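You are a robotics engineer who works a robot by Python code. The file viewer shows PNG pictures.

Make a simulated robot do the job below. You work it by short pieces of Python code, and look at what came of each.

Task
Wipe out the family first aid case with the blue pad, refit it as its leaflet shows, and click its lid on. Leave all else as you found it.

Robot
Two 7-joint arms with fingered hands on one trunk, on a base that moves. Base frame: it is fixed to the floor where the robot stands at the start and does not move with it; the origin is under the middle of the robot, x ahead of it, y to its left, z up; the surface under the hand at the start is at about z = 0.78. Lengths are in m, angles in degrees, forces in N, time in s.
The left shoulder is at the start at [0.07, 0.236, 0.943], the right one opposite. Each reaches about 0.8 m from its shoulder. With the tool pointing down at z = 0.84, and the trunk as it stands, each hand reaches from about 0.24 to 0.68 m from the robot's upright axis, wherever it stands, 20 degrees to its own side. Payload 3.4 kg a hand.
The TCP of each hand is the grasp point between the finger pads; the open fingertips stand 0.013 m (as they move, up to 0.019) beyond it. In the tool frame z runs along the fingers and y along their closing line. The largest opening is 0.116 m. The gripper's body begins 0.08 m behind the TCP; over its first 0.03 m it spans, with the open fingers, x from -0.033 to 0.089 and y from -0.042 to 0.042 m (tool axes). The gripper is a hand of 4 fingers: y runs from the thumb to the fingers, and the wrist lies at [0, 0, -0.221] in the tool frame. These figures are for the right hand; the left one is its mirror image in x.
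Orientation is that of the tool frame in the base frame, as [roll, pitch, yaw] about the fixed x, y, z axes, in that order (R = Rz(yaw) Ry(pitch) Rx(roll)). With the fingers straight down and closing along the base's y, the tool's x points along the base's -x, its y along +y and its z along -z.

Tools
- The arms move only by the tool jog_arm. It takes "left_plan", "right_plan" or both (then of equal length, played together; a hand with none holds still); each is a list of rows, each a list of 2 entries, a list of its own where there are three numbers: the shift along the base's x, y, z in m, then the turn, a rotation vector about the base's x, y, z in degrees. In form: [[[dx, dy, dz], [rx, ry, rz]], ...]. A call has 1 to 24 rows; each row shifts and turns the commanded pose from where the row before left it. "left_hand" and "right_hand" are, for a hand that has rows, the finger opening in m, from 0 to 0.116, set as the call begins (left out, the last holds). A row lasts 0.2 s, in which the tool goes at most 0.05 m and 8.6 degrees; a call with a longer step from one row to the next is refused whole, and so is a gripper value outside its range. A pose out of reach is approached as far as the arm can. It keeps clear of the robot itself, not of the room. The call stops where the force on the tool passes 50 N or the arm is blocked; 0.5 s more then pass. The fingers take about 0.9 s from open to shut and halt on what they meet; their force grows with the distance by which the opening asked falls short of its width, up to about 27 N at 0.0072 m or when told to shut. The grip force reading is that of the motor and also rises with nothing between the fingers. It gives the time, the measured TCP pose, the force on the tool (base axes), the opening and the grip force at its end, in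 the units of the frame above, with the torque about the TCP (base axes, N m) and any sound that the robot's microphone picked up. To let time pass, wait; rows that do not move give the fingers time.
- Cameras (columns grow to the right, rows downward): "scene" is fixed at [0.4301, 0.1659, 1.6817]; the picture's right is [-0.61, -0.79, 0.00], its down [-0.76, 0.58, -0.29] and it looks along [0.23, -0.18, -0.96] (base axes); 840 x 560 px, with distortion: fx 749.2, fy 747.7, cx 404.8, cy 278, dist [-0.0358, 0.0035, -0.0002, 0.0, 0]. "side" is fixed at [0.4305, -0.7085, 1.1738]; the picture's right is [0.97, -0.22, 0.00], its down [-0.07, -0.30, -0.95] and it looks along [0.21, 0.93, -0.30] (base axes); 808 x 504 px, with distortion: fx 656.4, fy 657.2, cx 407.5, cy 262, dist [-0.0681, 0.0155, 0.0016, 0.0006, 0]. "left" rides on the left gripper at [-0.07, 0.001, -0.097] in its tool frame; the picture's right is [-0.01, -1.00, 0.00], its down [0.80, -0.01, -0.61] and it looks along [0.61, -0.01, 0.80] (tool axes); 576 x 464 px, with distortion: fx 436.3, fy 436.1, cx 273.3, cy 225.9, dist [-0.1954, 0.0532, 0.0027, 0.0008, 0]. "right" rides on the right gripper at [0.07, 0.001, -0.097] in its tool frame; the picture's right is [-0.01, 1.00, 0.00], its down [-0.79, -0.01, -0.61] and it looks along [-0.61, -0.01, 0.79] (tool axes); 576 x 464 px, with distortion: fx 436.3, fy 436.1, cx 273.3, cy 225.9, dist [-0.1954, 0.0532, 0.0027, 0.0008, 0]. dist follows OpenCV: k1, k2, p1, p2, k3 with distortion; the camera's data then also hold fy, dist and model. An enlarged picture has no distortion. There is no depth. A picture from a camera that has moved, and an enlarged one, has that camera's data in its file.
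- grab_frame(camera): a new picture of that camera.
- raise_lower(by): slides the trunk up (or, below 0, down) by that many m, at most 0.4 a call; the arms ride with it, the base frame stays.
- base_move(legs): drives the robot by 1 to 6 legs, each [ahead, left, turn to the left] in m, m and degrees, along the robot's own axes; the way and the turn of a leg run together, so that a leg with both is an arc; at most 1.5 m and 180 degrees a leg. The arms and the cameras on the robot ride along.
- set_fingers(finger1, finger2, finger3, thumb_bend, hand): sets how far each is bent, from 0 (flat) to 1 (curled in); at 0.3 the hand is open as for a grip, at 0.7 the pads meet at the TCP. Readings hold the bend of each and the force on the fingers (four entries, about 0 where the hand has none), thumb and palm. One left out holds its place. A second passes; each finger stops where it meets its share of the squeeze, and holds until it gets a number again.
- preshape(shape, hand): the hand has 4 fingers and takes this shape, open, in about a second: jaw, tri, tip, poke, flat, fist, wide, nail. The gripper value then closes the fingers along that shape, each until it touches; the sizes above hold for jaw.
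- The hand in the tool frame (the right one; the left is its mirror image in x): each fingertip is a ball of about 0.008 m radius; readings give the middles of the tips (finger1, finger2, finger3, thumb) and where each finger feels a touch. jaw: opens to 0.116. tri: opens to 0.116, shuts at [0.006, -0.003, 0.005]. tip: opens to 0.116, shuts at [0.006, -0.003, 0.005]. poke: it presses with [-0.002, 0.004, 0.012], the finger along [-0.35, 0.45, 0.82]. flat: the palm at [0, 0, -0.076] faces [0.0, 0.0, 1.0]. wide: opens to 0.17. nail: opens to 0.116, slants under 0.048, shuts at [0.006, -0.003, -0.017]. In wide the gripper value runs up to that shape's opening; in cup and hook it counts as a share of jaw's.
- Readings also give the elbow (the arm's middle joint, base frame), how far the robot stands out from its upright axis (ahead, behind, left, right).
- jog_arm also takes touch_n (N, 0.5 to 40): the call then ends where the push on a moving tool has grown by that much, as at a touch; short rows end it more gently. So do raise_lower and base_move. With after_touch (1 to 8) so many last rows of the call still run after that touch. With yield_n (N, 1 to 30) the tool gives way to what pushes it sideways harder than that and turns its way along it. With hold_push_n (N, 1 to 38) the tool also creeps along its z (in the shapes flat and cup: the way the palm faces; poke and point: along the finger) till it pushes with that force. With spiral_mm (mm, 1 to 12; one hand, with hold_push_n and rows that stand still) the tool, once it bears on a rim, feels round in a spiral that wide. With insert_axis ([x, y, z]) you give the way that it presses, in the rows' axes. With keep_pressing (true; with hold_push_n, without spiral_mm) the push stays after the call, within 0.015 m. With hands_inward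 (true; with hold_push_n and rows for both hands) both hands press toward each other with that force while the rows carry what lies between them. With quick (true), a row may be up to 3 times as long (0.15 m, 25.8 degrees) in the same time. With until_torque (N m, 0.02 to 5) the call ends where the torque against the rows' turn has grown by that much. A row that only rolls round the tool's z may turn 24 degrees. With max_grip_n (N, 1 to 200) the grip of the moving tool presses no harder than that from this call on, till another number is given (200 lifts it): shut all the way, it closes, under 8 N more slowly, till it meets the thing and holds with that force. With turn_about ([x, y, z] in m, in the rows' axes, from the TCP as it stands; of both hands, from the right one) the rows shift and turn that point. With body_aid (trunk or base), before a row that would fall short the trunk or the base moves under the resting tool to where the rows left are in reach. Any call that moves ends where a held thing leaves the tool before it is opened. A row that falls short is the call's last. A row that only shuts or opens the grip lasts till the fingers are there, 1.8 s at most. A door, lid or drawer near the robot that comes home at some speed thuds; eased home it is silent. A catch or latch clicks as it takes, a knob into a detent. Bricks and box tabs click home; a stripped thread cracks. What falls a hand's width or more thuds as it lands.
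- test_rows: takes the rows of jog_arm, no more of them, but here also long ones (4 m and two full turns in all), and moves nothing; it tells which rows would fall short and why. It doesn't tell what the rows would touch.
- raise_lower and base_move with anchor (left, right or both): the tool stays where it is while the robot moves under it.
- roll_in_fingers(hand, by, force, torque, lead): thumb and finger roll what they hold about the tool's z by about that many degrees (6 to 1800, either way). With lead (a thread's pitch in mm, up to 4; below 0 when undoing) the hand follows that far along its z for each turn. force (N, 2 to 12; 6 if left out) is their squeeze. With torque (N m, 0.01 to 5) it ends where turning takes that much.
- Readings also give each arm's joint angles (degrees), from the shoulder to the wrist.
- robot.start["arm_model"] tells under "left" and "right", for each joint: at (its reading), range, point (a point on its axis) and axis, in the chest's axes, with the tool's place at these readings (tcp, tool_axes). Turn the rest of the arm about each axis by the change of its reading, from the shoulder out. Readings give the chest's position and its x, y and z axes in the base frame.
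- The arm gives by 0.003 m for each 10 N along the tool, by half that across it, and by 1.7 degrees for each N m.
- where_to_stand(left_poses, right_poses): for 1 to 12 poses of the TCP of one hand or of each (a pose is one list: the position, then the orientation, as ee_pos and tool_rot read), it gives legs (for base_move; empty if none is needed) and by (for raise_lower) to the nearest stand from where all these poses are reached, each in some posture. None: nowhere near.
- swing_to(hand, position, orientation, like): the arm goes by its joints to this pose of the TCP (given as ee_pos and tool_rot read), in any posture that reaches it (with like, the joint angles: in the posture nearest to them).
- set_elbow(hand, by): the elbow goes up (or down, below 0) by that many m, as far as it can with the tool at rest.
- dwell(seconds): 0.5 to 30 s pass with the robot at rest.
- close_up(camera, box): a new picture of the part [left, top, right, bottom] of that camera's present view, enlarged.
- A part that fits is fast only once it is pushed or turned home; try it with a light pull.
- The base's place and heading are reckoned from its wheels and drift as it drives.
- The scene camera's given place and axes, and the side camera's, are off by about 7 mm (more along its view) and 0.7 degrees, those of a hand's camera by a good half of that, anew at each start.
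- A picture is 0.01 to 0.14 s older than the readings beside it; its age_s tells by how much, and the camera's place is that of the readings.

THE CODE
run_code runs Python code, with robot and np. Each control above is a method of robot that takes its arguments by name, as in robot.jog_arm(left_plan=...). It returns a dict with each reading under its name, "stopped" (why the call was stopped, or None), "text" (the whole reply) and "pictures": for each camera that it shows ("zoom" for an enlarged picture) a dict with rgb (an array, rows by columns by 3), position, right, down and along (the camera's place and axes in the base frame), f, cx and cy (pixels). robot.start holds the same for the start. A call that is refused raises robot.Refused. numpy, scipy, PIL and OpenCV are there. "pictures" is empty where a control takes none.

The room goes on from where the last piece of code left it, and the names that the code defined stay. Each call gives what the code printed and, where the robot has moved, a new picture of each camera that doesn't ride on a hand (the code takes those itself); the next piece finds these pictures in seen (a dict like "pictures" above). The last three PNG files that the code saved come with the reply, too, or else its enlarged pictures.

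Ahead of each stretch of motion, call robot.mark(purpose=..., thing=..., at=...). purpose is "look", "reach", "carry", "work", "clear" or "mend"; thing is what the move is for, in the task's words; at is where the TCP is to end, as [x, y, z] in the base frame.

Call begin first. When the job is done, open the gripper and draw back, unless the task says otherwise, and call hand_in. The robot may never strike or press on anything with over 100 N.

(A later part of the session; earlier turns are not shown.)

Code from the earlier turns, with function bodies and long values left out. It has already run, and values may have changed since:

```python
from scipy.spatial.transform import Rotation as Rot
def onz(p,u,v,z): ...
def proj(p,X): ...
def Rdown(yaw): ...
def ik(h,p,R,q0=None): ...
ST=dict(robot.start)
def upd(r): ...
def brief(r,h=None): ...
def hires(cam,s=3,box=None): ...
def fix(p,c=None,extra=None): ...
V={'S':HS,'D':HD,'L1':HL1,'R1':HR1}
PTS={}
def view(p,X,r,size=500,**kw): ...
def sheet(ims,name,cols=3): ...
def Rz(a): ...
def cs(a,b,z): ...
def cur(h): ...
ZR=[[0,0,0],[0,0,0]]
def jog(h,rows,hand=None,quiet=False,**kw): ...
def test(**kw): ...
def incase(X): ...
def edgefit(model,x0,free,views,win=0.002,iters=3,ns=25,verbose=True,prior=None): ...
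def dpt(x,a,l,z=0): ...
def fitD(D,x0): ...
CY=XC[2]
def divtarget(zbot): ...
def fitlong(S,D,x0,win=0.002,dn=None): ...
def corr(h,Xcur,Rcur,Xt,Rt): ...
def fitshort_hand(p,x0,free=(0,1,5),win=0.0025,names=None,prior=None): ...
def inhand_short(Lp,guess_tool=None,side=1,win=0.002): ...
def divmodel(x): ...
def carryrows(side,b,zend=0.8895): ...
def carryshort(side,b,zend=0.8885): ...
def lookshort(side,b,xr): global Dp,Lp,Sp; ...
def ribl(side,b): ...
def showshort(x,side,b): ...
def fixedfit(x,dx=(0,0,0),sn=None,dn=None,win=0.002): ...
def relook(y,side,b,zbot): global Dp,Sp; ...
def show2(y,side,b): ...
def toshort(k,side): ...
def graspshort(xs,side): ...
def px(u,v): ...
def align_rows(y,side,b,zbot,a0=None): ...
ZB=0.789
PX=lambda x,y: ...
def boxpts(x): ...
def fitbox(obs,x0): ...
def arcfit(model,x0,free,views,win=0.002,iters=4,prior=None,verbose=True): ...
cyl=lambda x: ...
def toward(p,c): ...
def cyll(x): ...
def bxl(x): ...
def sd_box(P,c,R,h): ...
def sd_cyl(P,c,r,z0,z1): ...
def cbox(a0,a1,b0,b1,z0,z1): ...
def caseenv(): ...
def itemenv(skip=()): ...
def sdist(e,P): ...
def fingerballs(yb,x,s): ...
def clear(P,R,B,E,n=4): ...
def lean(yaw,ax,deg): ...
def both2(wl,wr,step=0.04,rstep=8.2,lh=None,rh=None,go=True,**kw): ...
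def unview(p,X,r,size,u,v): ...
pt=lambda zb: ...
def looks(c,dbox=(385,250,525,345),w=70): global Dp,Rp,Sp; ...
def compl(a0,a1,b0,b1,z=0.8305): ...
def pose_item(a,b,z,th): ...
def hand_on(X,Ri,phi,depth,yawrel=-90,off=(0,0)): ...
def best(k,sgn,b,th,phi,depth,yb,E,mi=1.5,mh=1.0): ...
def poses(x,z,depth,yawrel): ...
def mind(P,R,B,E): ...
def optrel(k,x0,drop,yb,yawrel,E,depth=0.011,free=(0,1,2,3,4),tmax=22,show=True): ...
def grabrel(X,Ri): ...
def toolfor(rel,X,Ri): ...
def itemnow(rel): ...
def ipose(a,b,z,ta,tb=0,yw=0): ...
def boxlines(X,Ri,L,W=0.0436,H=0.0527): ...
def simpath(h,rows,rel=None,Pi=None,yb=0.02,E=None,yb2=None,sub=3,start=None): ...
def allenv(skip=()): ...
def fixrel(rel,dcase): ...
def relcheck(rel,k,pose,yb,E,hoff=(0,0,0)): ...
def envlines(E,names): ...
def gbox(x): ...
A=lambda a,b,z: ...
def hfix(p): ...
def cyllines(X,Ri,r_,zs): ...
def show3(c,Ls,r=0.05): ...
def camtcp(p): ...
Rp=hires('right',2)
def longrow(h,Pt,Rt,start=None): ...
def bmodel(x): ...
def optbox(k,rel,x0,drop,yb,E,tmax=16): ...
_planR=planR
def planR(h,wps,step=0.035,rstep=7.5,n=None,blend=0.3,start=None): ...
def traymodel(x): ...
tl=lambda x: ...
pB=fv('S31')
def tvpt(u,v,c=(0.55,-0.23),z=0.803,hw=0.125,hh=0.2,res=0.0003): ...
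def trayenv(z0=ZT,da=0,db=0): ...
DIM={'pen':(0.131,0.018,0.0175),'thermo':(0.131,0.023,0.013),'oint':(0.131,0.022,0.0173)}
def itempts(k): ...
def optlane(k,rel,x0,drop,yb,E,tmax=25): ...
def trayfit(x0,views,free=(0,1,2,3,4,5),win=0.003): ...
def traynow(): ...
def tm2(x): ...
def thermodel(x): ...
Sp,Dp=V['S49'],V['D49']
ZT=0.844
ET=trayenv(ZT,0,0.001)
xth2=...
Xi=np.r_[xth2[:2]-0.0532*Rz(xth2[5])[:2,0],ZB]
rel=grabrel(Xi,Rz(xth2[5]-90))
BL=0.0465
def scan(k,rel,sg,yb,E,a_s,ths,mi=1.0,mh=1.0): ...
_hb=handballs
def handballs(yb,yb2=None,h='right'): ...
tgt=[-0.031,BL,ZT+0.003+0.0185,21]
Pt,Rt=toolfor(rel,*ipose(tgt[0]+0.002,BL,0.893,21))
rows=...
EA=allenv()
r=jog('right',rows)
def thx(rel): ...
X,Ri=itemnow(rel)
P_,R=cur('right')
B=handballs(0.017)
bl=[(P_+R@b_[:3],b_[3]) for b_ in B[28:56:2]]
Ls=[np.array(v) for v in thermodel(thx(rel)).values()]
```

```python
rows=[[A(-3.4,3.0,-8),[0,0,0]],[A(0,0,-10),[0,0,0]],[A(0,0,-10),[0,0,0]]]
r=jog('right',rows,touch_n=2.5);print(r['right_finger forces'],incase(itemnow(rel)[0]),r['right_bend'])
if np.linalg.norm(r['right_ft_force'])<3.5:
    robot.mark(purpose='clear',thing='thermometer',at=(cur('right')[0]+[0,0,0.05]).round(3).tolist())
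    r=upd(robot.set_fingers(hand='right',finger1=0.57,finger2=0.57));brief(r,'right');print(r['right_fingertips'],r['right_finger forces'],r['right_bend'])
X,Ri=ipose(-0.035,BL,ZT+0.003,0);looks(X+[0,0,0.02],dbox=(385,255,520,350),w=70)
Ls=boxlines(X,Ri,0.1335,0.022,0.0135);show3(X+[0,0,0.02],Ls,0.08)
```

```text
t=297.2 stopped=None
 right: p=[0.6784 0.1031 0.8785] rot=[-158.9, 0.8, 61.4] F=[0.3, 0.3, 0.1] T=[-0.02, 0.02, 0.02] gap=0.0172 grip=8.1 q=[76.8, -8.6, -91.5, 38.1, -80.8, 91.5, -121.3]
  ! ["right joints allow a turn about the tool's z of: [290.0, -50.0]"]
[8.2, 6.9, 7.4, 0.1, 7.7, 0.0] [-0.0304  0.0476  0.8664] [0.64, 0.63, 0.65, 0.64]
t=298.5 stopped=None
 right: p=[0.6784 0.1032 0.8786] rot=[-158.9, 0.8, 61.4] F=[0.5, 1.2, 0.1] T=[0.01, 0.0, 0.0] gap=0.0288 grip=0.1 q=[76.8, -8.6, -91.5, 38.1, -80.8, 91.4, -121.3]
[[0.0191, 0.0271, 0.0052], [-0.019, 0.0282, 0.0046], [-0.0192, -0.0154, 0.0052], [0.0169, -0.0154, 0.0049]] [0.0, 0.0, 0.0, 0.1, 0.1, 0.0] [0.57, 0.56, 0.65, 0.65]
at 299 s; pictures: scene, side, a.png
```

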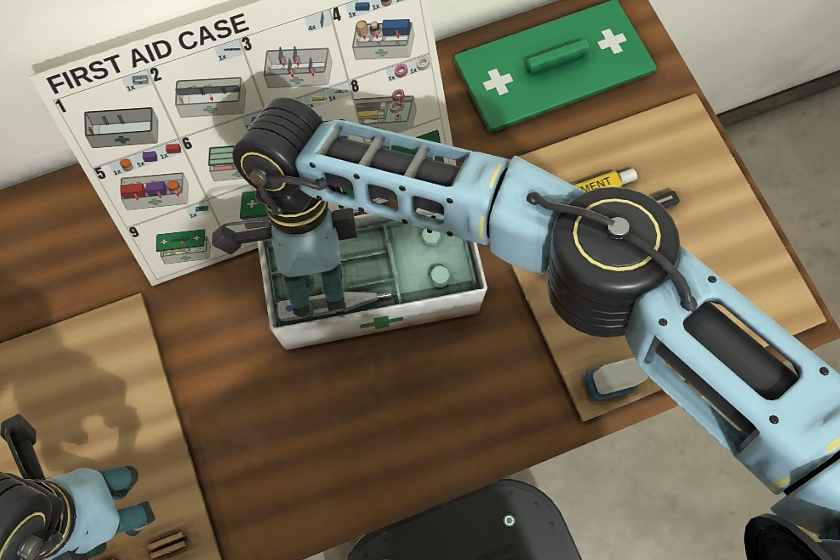

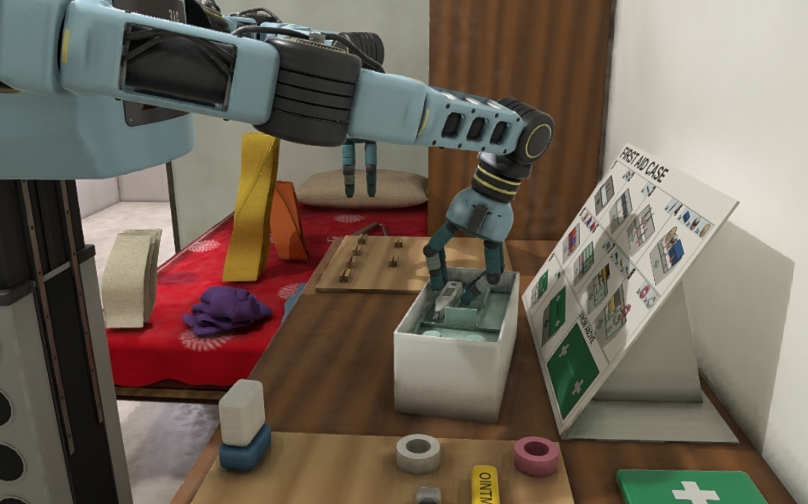

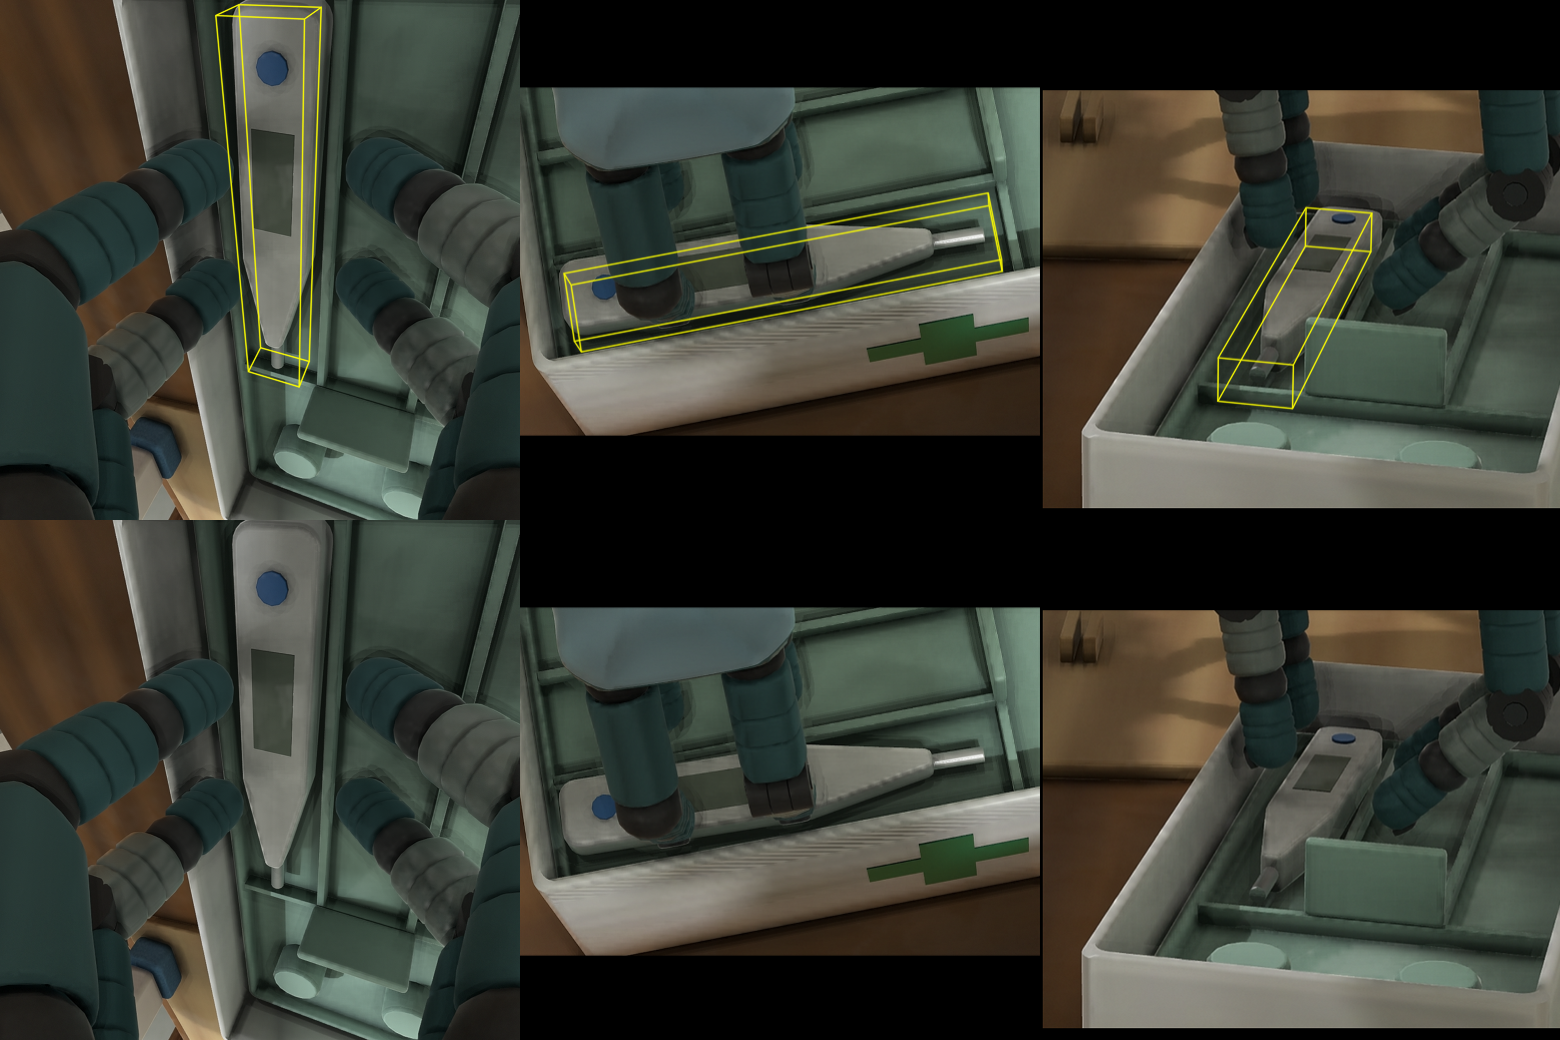

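```python
x0=np.r_[cs(-0.032,0.102,ZT+0.003),0,0,CY+90,0.0215,0.0135]
xx=edgefit(thermodel,x0,[0,1,2,3,4,5],[(hfix(Rp),['dl','dr',('d0',.2,.8),('d1',.2,.8)]),(fix(Dp),['dl','dr',('d0',.2,.8),('d1',.2,.8)])],win=0.003,iters=5,ns=8,prior=[.004,.004,.003,3,3,3,1,1]);print(incase(xx[:3]),xx[3:6])
clip=PTS['clip']['X'];YP=73.3;gp=np.r_[clip[:2]+0.017*Rz(YP)[:2,0],0.8045]
P_,R=cur('right')
rows=planR('right',[(P_+np.array(A(3,0,48)),None),(np.array([0.60,-0.13,0.925]),68),(gp+[0.005,0.015,0.085],YP),(gp+[0,0,0.045],YP)],step=0.042,rstep=8);test(right_plan=rows);simpath('right',rows,yb=0.024,E=EA)
def ikw(h,P,R):
    C=np.array(ST['chest axes']).T;c=np.array(ST['chest position']);return ik(h,C.T@(P-c),C.T@R,ST[h+'_joint angles'])
print(ikw('right',gp,Rdown(YP)))
```

```text
{'ri:dl': (8, -0.12, 0.02), 'ri:dr': (8, 0.02, 0.01), 'ri:d0': (8, 0.23, 0.01), 'ri:d1': (8, -0.35, 0.03), 'si:dl': (8, 0.06, 0.02), 'si:dr': (8, 0.03, 0.02), 'si:d0': (8, 0.08, 0.04), 'si:d1': (8, -0.12, 0.04)}
[-0.0316  0.102   0.848 ] [ 0.8095 -0.2512 60.9639]
every row is in reach
right fingertips at the last pose, as now bent (base frame): [[0.572, -0.271, 0.844], [0.561, -0.307, 0.843], [0.52, -0.295, 0.843], [0.53, -0.259, 0.843]]
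0:wallF 3; 1:wallF 27; 2:tab 32; 3:tab 31; 4:tab 32; 5:wallR 29; 6:wallR 30; 7:wallR 36; 8:wallR 62; 9:wallR 96; 10:wallR 129; 11:pad 133; 12:pad 133
(array([  70.7157,   65.2935,  -97.3385,   92.4601,  -99.7328,   65.651 , -149.9093]), np.float64(0.00016860328889536095))
at 299 s; pictures: scene, side
```

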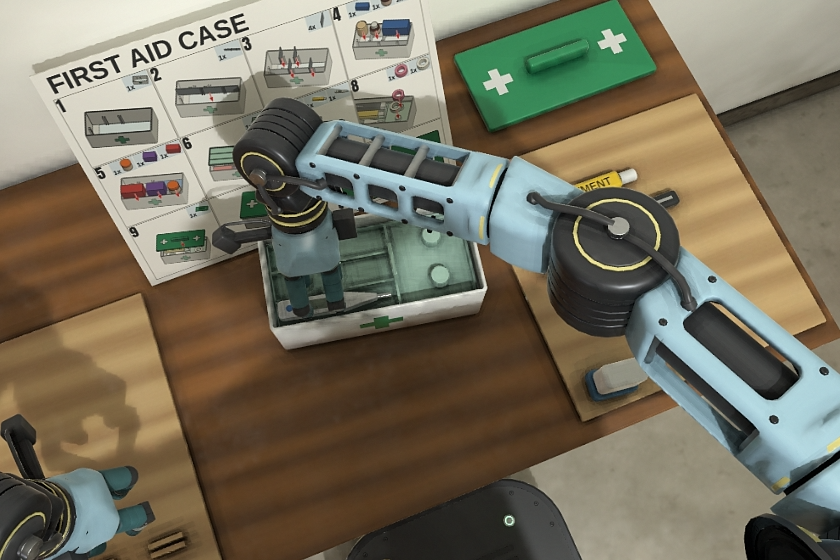

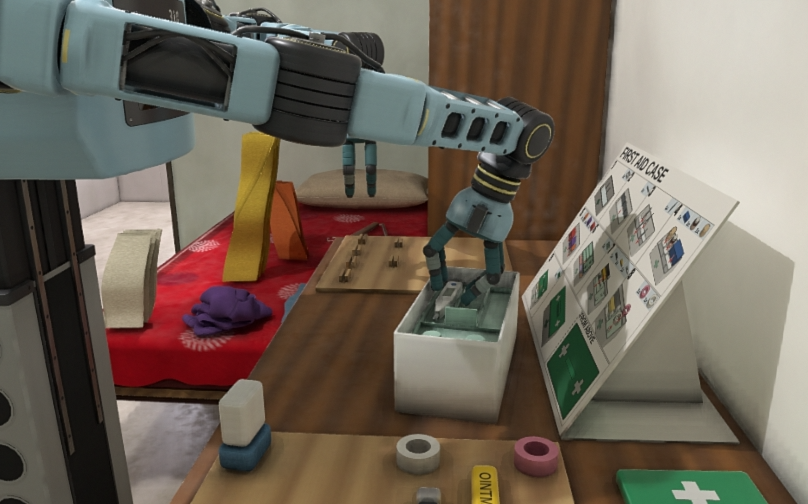

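```python
robot.mark(purpose='reach',thing='penlight',at=gp.round(3).tolist())
r=jog('right',rows[:1],quiet=True)
r=jog('right',rows[1:],hand=0.029)
V['R51']=hires('right',2);pR=hfix(V['R51']);P_,R=cur('right');print(P_-camtcp(V['R51']))
def penmodel(x):
    # origin: bottom middle; x toward the head
    X=np.array(x[:3]);Ri=Rot.from_euler('xyz',x[3:6],degrees=True).as_matrix();W,H,L=x[6:9];f=lambda l,w,z:X+Ri@np.array([l,w,z]);M={}
    for n,s in(('l',1),('r',-1)):
        M['t'+n]=(f(L/2-.02,s*W/2,H-.002),f(-L/2+.003,s*W/2,H-.002));M['b'+n]=(f(L/2-.02,s*W/2,.002),f(-L/2+.003,s*W/2,.002));M['c'+n]=(f(-.017,s*.002,H+.0005),f(-.057,s*.002,H+.0005))
    M['c0']=(f(-.017,.002,H+.0005),f(-.017,-.002,H+.0005));M['c1']=(f(-.057,.002,H+.0005),f(-.057,-.002,H+.0005))
    M['h']=(f(L/2,.006,.003),f(L/2,-.006,.003));M['ht']=(f(L/2,.006,H-.002),f(L/2,-.006,H-.002));M['e']=(f(-L/2,.006,H-.002),f(-L/2,-.006,H-.002));M['eb']=(f(-L/2,.006,.002),f(-L/2,-.006,.002))
    return M
xpn=edgefit(penmodel,np.r_[gp[:2],ZB,0,0,YP,0.018,0.017,0.13],[0,1,5,7],[(pR,['cl','cr',('c0',.3,.7),('c1',.3,.7),'tl','tr']),(pB,['cl','cr',('c0',.3,.7),('c1',.3,.7)])],win=0.0016,iters=4,ns=8);print(xpn)
Ls=[np.array(v) for v in penmodel(xpn).values()]
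sheet([view(pR,gp,0.08,760,lines=Ls,balls=[(P_+R@np.array(t_),0.008) for t_ in ST['right_fingertips']]),view(pB,gp,0.08,760,lines=Ls)],'a.png',2)
```

```text
! ["right joints allow a turn about the tool's z of: [290.0, -50.0]"]
t=303.0 stopped=None
 right: p=[ 0.5395 -0.2825  0.8497] rot=[179.7, -0.1, 73.3] F=[-1.2, 1.5, -0.4] T=[-0.01, -0.03, -0.01] gap=0.0277 grip=0.1 q=[75.4, 69.2, -96.2, 98.4, -98.3, 70.8, -148.7]
  ! ["right joints allow a turn about the tool's z of: [320.0, -20.0]"]
[-0.0019  0.0009  0.0016]
{'ri:cl': (8, -0.02, 0.03), 'ri:cr': (8, -0.02, 0.03), 'ri:c0': (8, 0.0, 0.02), 'ri:c1': (8, 0.1, 0.0), 'ri:tl': (8, -0.37, 0.04), 'ri:tr': (8, 0.2, 0.06), 'sc:cl': (8, 0.06, 0.02), 'sc:cr': (8, -0.0, 0.02), 'sc:c0': (8, -0.26, 0.0), 'sc:c1': (8, 0.06, 0.0)}
[ 0.5416 -0.2797  0.789   0.      0.     73.1376  0.018   0.0197  0.13  ]
at 303 s; pictures: scene, side, a.png
```

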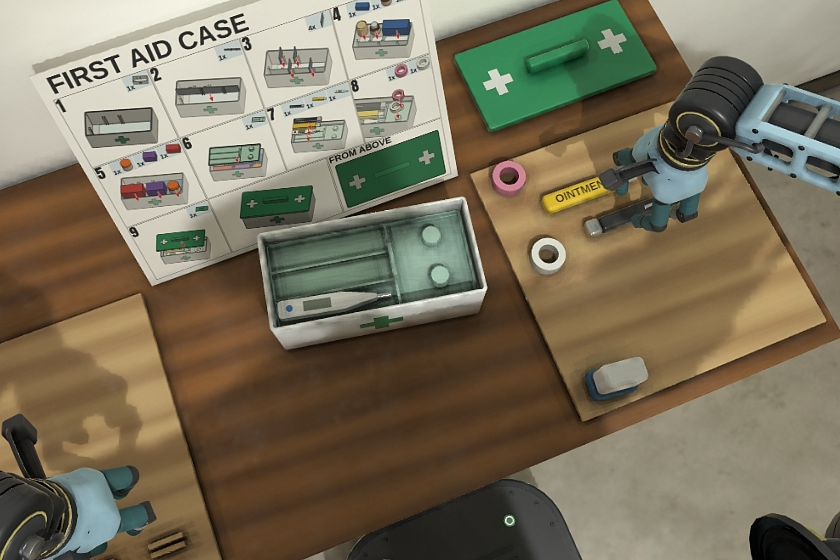

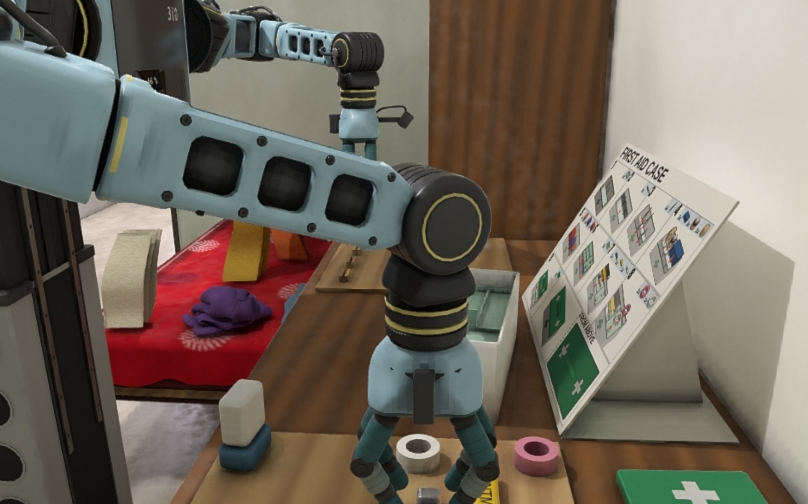

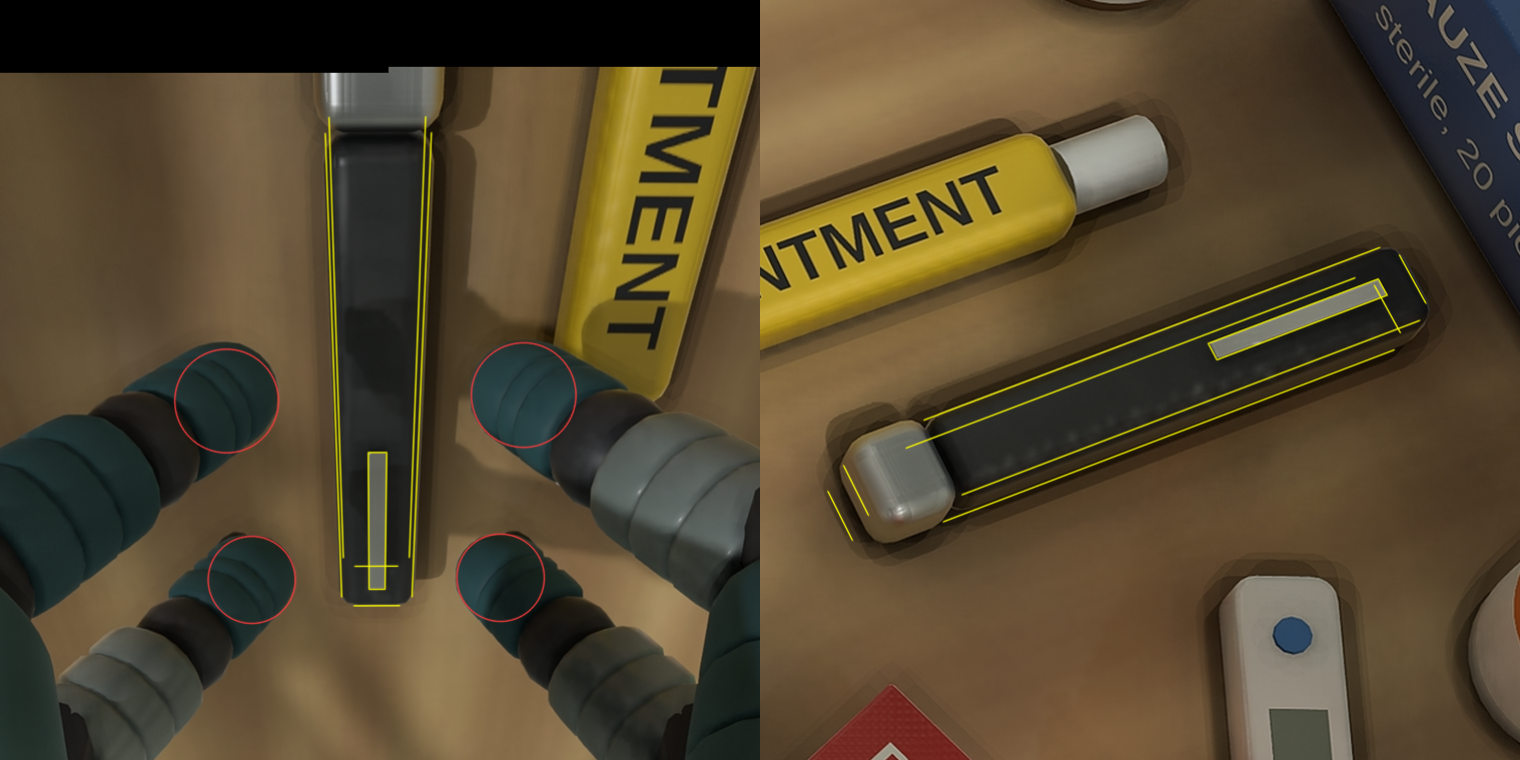

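```python
gp=np.r_[xpn[:2]-0.0005*Rz(YP)[:2,0],0.8042]
r=jog('right',planR('right',[(gp+[0,0,0.015],YP),(gp,YP)],step=0.02))
r=jog('right',[ZR,ZR,ZR],hand=0.0,max_grip_n=8);print(r['right_fingertips'],r['right_finger forces'],r['right_bend'])
V['R52']=hires('right',2);pR=hfix(V['R52']);P_,R=cur('right');print(P_-camtcp(V['R52']))
x0=xpn.copy();x0[7]=0.0187
xp2=edgefit(penmodel,x0,[0,1,5],[(pR,['cl','cr',('c0',.3,.7),('c1',.3,.7),('tl',0.05,0.2),('tr',0.05,0.2)])],win=0.0016,iters=4,ns=8);print(xp2)
sheet([view(pR,gp,0.08,760,lines=[np.array(v) for v in penmodel(xp2).values()],balls=[(P_+R@np.array(t_),0.008) for t_ in ST['right_fingertips']])],'a.png',1)
DIM['pen']=(0.131,0.019,0.018)
rel=grabrel(np.r_[xp2[:2],ZB],Rz(xp2[5]+90));print(rel)
scan('pen',rel,1,(0.023,0.014),ET,(0.030,0.031,0.032),(15,20,25))
```

```text
t=304.3 stopped=None
 right: p=[ 0.5425 -0.28    0.8029] rot=[-179.7, -0.4, 73.2] F=[0.4, 1.0, 0.3] T=[-0.01, 0.0, 0.01] gap=0.0277 grip=0.1 q=[72.7, 64.6, -100.4, 92.6, -98.8, 64.6, -149.1]
  ! ["right joints allow a turn about the tool's z of: [320.0, -20.0]"]
t=305.9 stopped=None
 right: p=[ 0.5424 -0.2799  0.8027] rot=[-179.7, -0.4, 73.2] F=[0.4, -0.2, 0.4] T=[0.0, -0.01, 0.02] gap=0.0151 grip=8.4 q=[72.7, 64.6, -100.4, 92.6, -98.8, 64.6, -149.0]
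  ! ["right joints allow a turn about the tool's z of: [320.0, -20.0]"]
[[0.0188, 0.0167, 0.0059], [-0.0188, 0.0159, 0.005], [-0.0191, -0.0153, 0.0042], [0.0179, -0.014, 0.0035]] [7.6, 8.0, 7.6, 0.1, 8.1, 0.1] [0.64, 0.65, 0.65, 0.65]
[-0.002   0.      0.0001]
{'ri:cl': (8, 0.02, 0.04), 'ri:cr': (8, -0.0, 0.04), 'ri:c0': (8, -0.02, 0.03), 'ri:c1': (8, 0.03, 0.0), 'ri:tl': (8, -0.2, 0.16), 'ri:tr': (8, 0.34, 0.28)}
[ 0.5432 -0.28    0.789   0.      0.     72.2021  0.018   0.0187  0.13  ]
(array([0.    , 0.0008, 0.0137]), array([[ 0.0174, -0.9998,  0.007 ],
       [-0.9998, -0.0175, -0.0052],
       [ 0.0054, -0.0069, -1.    ]]))
15 ['a30: 13 (inner 17)', 'a31: 14 (inner 18)', 'a32: 18 (inner 19)']
20 ['a30: 9 (inner 16)', 'a31: 10 (inner 17)', 'a32: 12 (inner 18)']
25 ['a30: 11 (inner 15)', 'a31: 12 (inner 16)', 'a32: 14 (inner 17)']
at 306 s; pictures: scene, side, a.png
```

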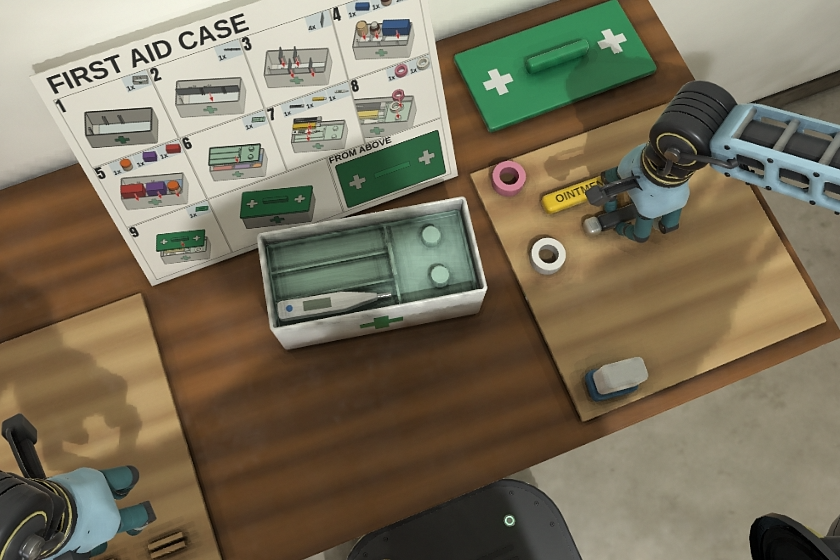

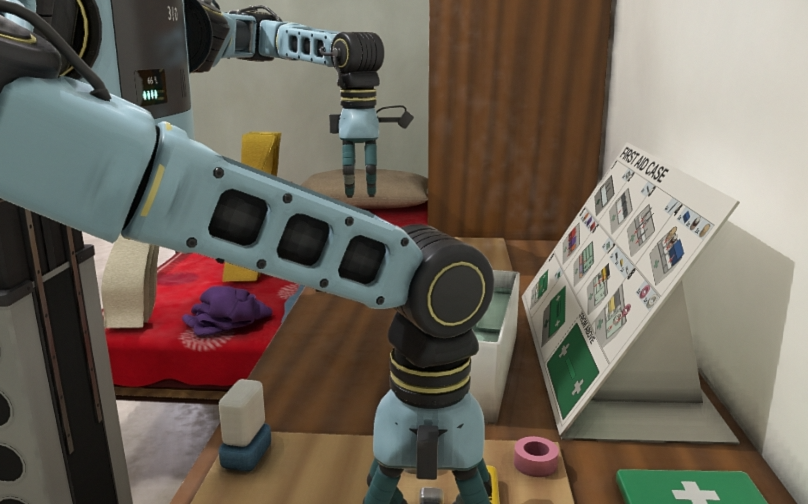

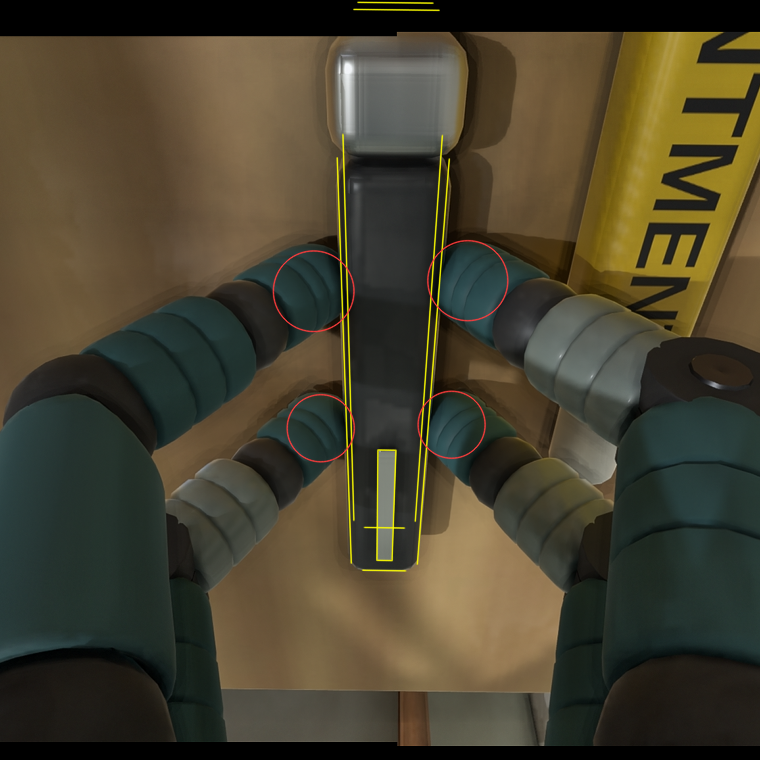

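```python
P_,R=cur('right');Pt,Rt=toolfor(rel,*ipose(0.030,BL,0.892,-19))
robot.mark(purpose='carry',thing='penlight',at=(Pt-[0,0,0.034]).round(3).tolist())
rows=[[[0,0,0.005],[0,0,0]]]+_planR('right',[(P_+[0,0,0.04],None),(P_+[0.012,0.03,0.118],40),(np.array([0.60,-0.11,0.935]),335),(np.array([0.665,-0.005,0.932]),280),(Pt+np.array(A(-3,-6,20)),Rt),(Pt,Rt)],step=0.033,rstep=10.3,start=(P_+[0,0,0.005],R))
print(len(rows),max(np.linalg.norm(r_[1]) for r_ in rows));test(right_plan=rows);simpath('right',rows,rel,itempts('pen'),0.015,EA)
```

```text
23 10.208
every row is in reach
right fingertips at the last pose, as now bent (base frame): [[0.697, 0.054, 0.895], [0.715, 0.088, 0.895], [0.741, 0.075, 0.906], [0.724, 0.043, 0.906]]
0:wallR 127|leaflet 143; 1:wallR 129|leaflet 144; 2:wallR 134|wallR 146; 3:pad 136|wallR 136; 4:pad 144|wallR 127; 5:wallR 144|wallR 114; 6:wallR 129|wallR 104; 7:wallR 109|wallB 90; 8:wallR 90|wallB 77; 9:wallR 73|wallB 67; 10:wallR 59|wallB 60; 11:wallR 49|wallB 54; 12:wallR 41|wallF 42; 13:wallR 41|wallR 40; 14:wallR 40|wallR 39; 15:wallR 40|wallB 38; 16:tab 44|wallB 38; 17:tab 42|wallB 38; 18:tab 41|wallB 38; 19:tab 38|tab 38; 20:tab 38|tab 36; 21:wallB 32|wallL 25; 22:wallB 20|wallL 13
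at 306 s; pictures: scene, side
```

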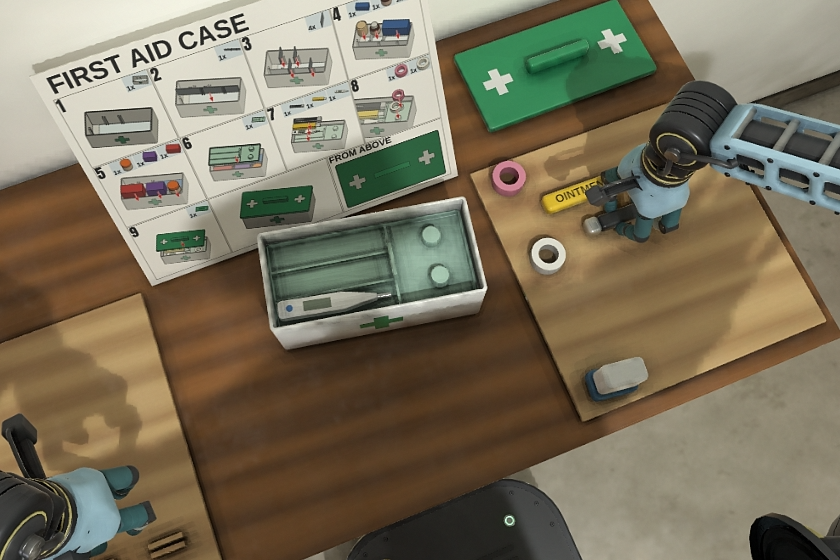

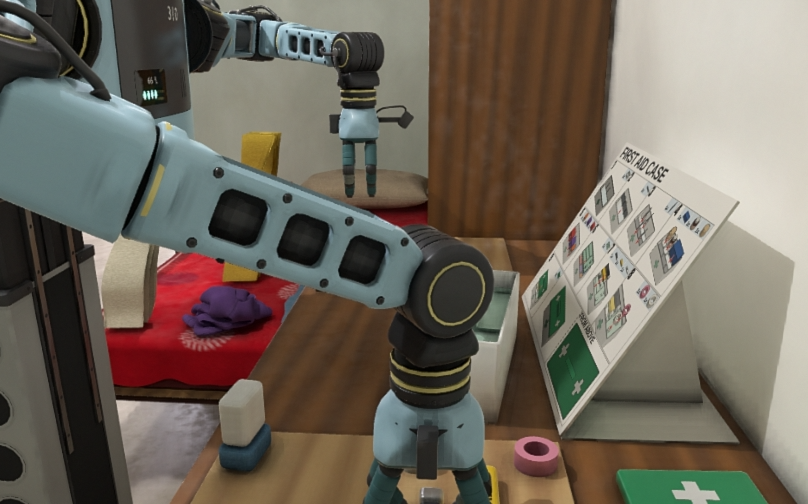

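```python
rows=[[[0,0,0.005],[0,0,0]]]+planR('right',[(P_+[0,0,0.04],None),(P_+[0.012,0.03,0.118],40),(np.array([0.60,-0.11,0.935]),335),(np.array([0.665,-0.005,0.932]),280),(Pt+np.array(A(-3,-6,20)),Rt),(Pt,Rt)],step=0.033,rstep=8.3,start=(P_+[0,0,0.005],R))
k=len(rows)-24;print(len(rows),k)
r=jog('right',rows[:k],quiet=True);print(r['right_finger forces'])
r=jog('right',rows[k:]);print(r['right_fingertips'],r['right_finger forces'])
def penx(rel):
    X,Ri=itemnow(rel);return np.r_[X,Rot.from_matrix(Ri@Rz(-90)).as_euler('xyz',degrees=True),0.018,0.0187,0.13]
X,Ri=itemnow(rel);print(incase(X));looks(X,dbox=(400,235,535,330),w=80);print(incase(cur('right')[0]),incase(camtcp(Rp)))
P_,R=cur('right');B=handballs(0.015);bl=[(P_+R@b_[:3],b_[3]) for b_ in B[0:28:2]]
Ls=[np.array(v) for v in penmodel(penx(rel)).values()]
sheet([view(fix(Sp),X,0.08,520,lines=Ls),view(fix(Dp),X+[0,0,0.01],0.055,520,lines=Ls,balls=bl),view(hfix(Rp),X-[0,0,0.02],0.085,520,lines=Ls+envlines(ET,['lane1','rimL','cross']))],'a.png',3)
```

```text
28 4
  ! ["right joints allow a turn about the tool's z of: [300.0, -30.0]"]
[7.6, 8.0, 7.5, 0.0, 7.9, 0.0]
t=312.7 stopped=None
 right: p=[0.7192 0.0665 0.905 ] rot=[-160.8, -0.4, -116.0] F=[-0.7, -0.2, 0.0] T=[0.01, -0.02, 0.03] gap=0.015 grip=8.2 q=[81.1, 7.0, -96.0, 79.9, -117.1, 80.2, 86.7]
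  ! ["right joints allow a turn about the tool's z of: [110.0, -260.0]"]
[[0.019, 0.0161, 0.0042], [-0.0188, 0.0159, 0.005], [-0.019, -0.0148, 0.0049], [0.0178, -0.015, 0.005]] [7.4, 7.5, 7.6, 0.0, 7.2, 0.0]
[0.0294 0.0486 0.8918]
[0.0257 0.0486 0.905 ] [0.0276 0.0487 0.9057]
at 313 s; pictures: scene, side, a.png
```

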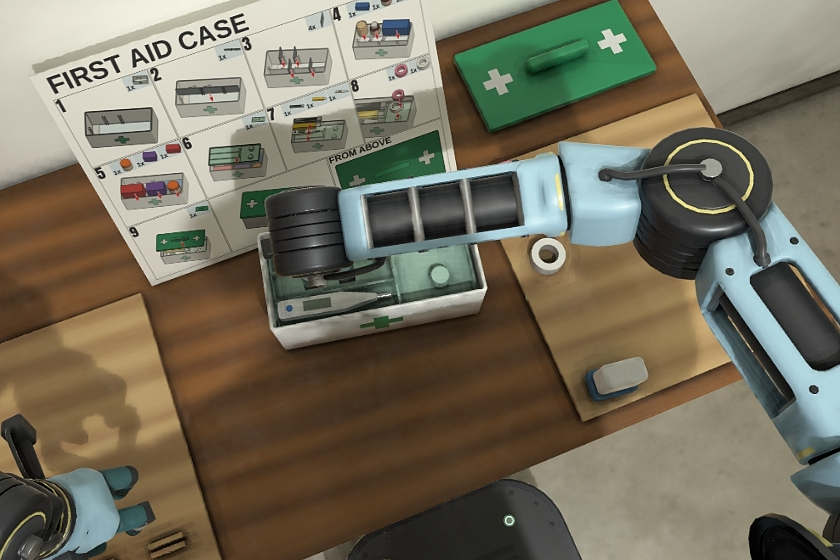

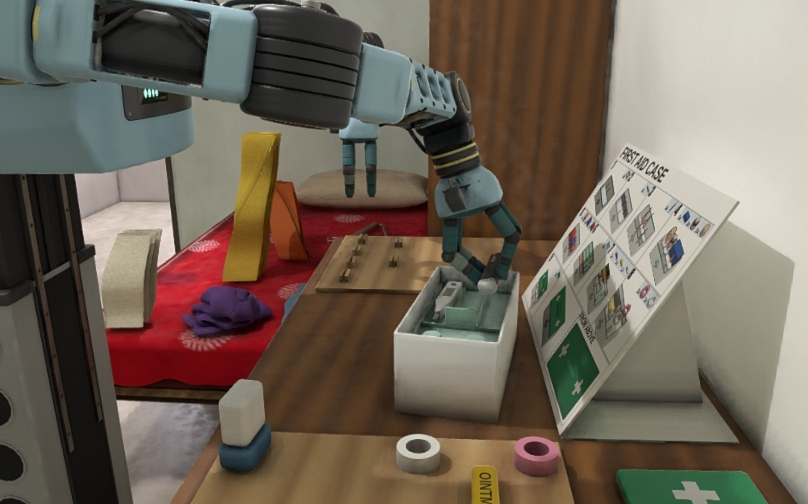

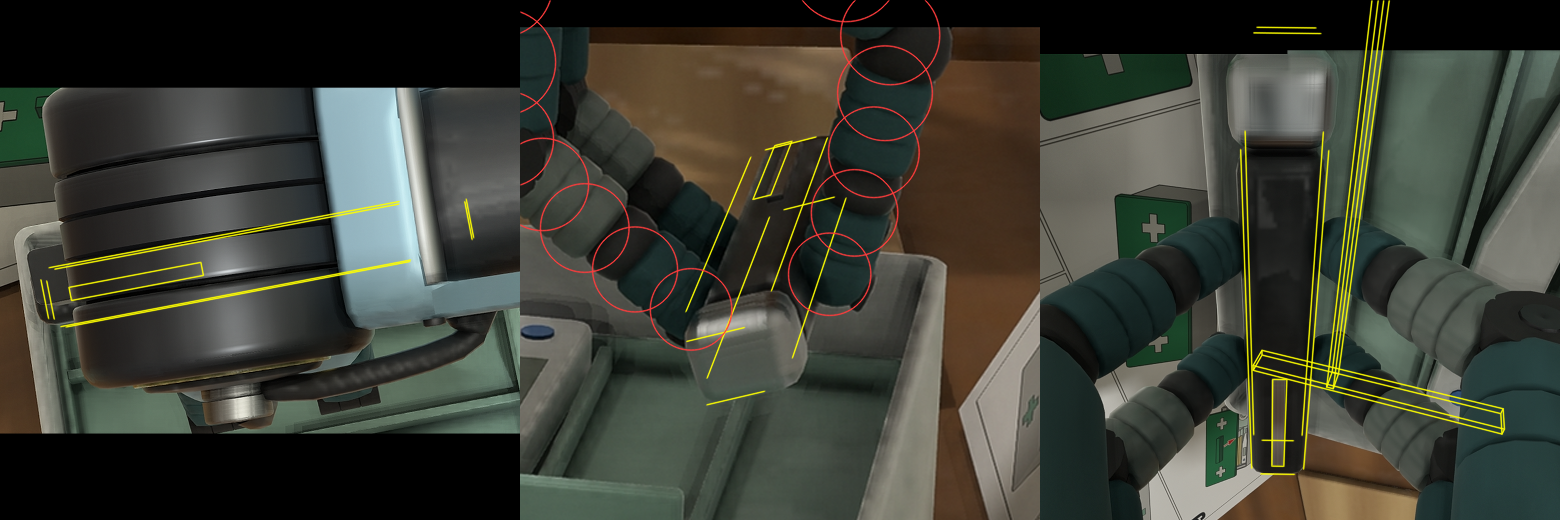

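```python
rows=[[A(0.3,-1.2,-11),[0,0,0]],[A(0,0,-12),[0,0,0]],[A(0,0,-11),[0,0,0]]]
r=jog('right',rows,touch_n=2.5);print(r['right_finger forces'],incase(itemnow(rel)[0]),r['right_bend'])
if np.linalg.norm(r['right_ft_force'])<3.5:
    robot.mark(purpose='clear',thing='penlight',at=(cur('right')[0]+[0,0,0.05]).round(3).tolist())
    r=upd(robot.set_fingers(hand='right',finger1=0.585,finger2=0.585));brief(r,'right');print(r['right_fingertips'],r['right_finger forces'],r['right_bend'])
X,Ri=ipose(0.033,BL,ZT+0.003,0);looks(X+[0,0,0.02],dbox=(400,255,535,350),w=70)
Ls=boxlines(X,Ri,0.13,0.018,0.018);show3(X+[0,0,0.02],Ls,0.08)
```

```text
t=315.3 stopped=None
 right: p=[0.7183 0.0648 0.8706] rot=[-160.8, -0.5, -116.0] F=[-0.2, -0.1, -0.1] T=[-0.01, -0.05, 0.01] gap=0.015 grip=8.1 q=[78.0, 6.2, -98.2, 77.3, -119.5, 76.9, 87.0]
  ! ["right joints allow a turn about the tool's z of: [110.0, -260.0]"]
[7.4, 7.5, 7.7, 0.0, 7.2, 0.0] [0.0294 0.0467 0.8574] [0.65, 0.65, 0.65, 0.65]
t=316.4 stopped=None
 right: p=[0.7179 0.0644 0.8703] rot=[-160.8, -0.5, -116.0] F=[0.1, -0.9, 0.2] T=[-0.02, 0.04, 0.01] gap=0.0246 grip=0.2 q=[77.9, 6.4, -98.2, 77.5, -119.6, 76.9, 87.0]
[[0.0196, 0.0241, 0.0031], [-0.0184, 0.0241, 0.0047], [-0.019, -0.0148, 0.0049], [0.0178, -0.015, 0.005]] [0.1, 0.0, 0.3, 0.0, 0.2, 0.0] [0.59, 0.59, 0.65, 0.65]
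at 316 s; pictures: scene, side, a.png
```

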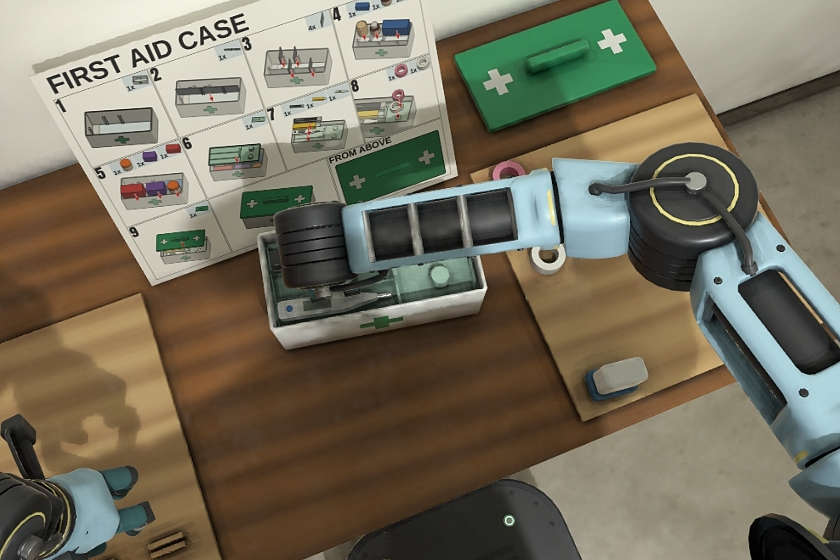

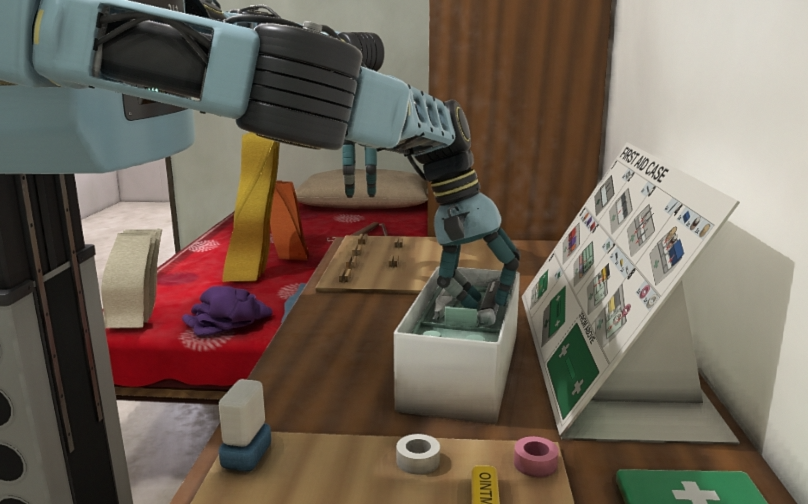

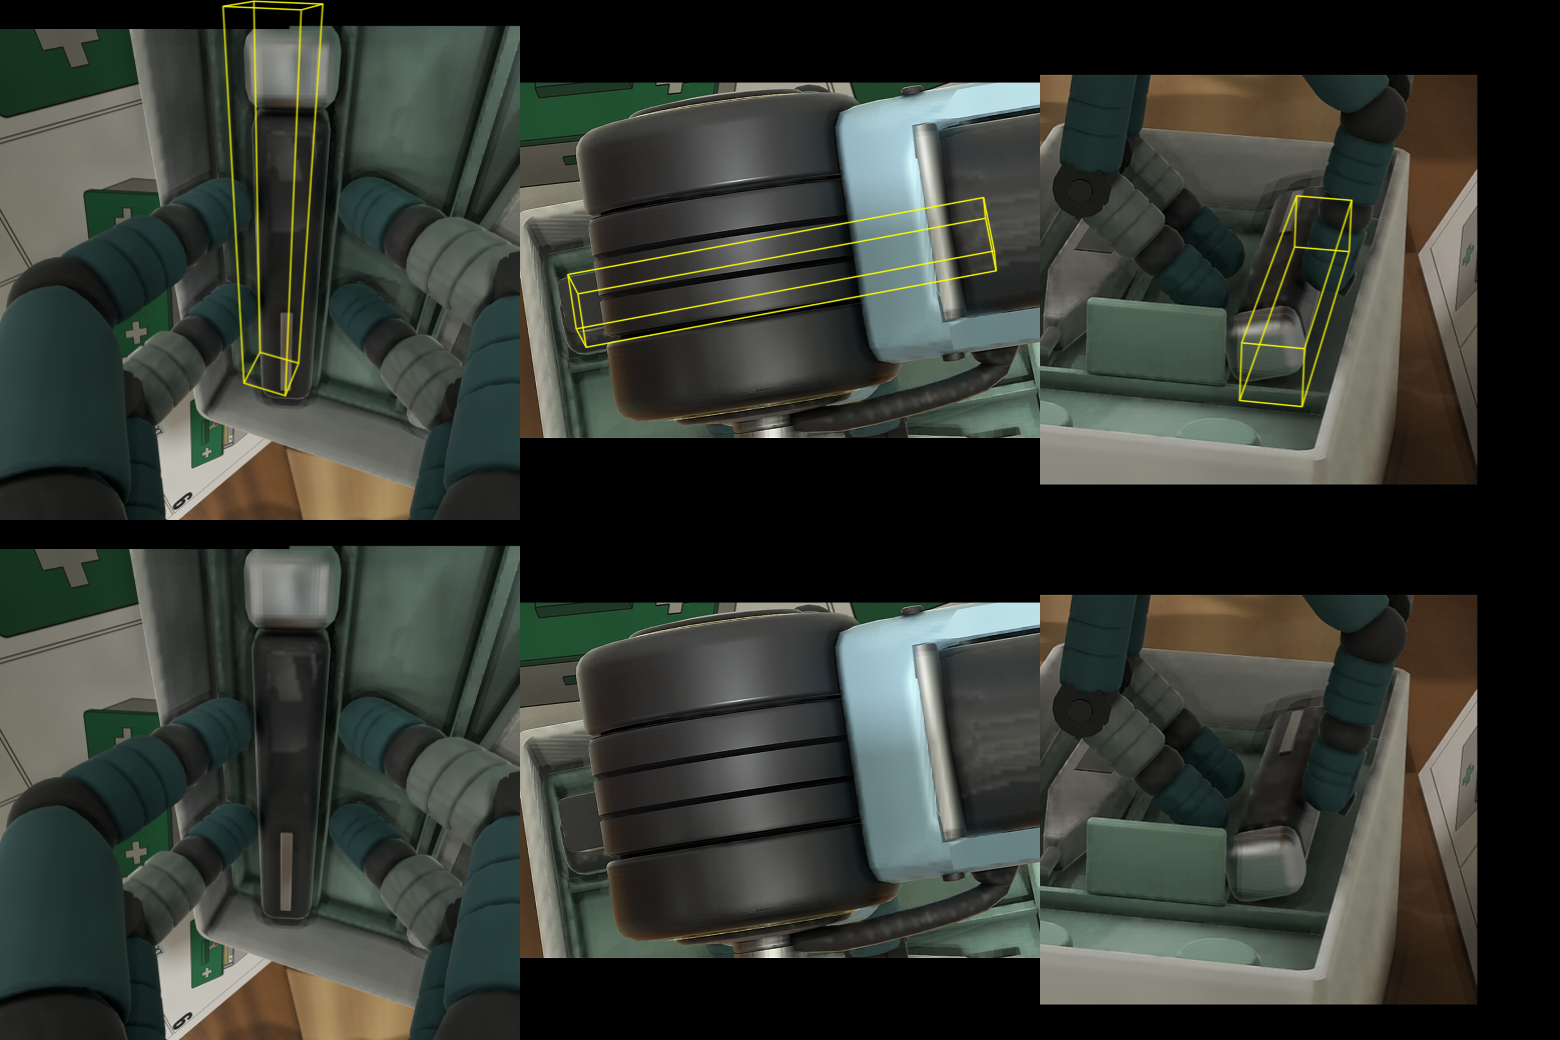

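```python
go_=np.r_[tvpt(440,474,z=0.803)[:2],0.805]
print(PTS['oint']['X'],go_)
P_,R=cur('right');YO=252.7
go_=np.r_[onz(pB,*proj(pB,tvpt(445,471)),0.8063)[:2],0.8065]
r=jog('right',[[[0,0,0.005],[0,0,0]],[[0,0,0.012],[0,0,0]]],quiet=True);print(r['right_finger forces'])
Dp=hires('side',5,[400,255,535,350]);sheet([view(fix(Dp),X+[0,0,0.01],0.05,700,lines=Ls)],'a.png',1)
```

```text
[ 0.6071 -0.2378  0.8063] [ 0.6036 -0.2527  0.805 ]
  ! ["right joints allow a turn about the tool's z of: [110.0, -260.0]"]
[0.0, 0.0, 0.0, 0.0, 0.0, 0.0]
at 317 s; pictures: scene, side, a.png
```

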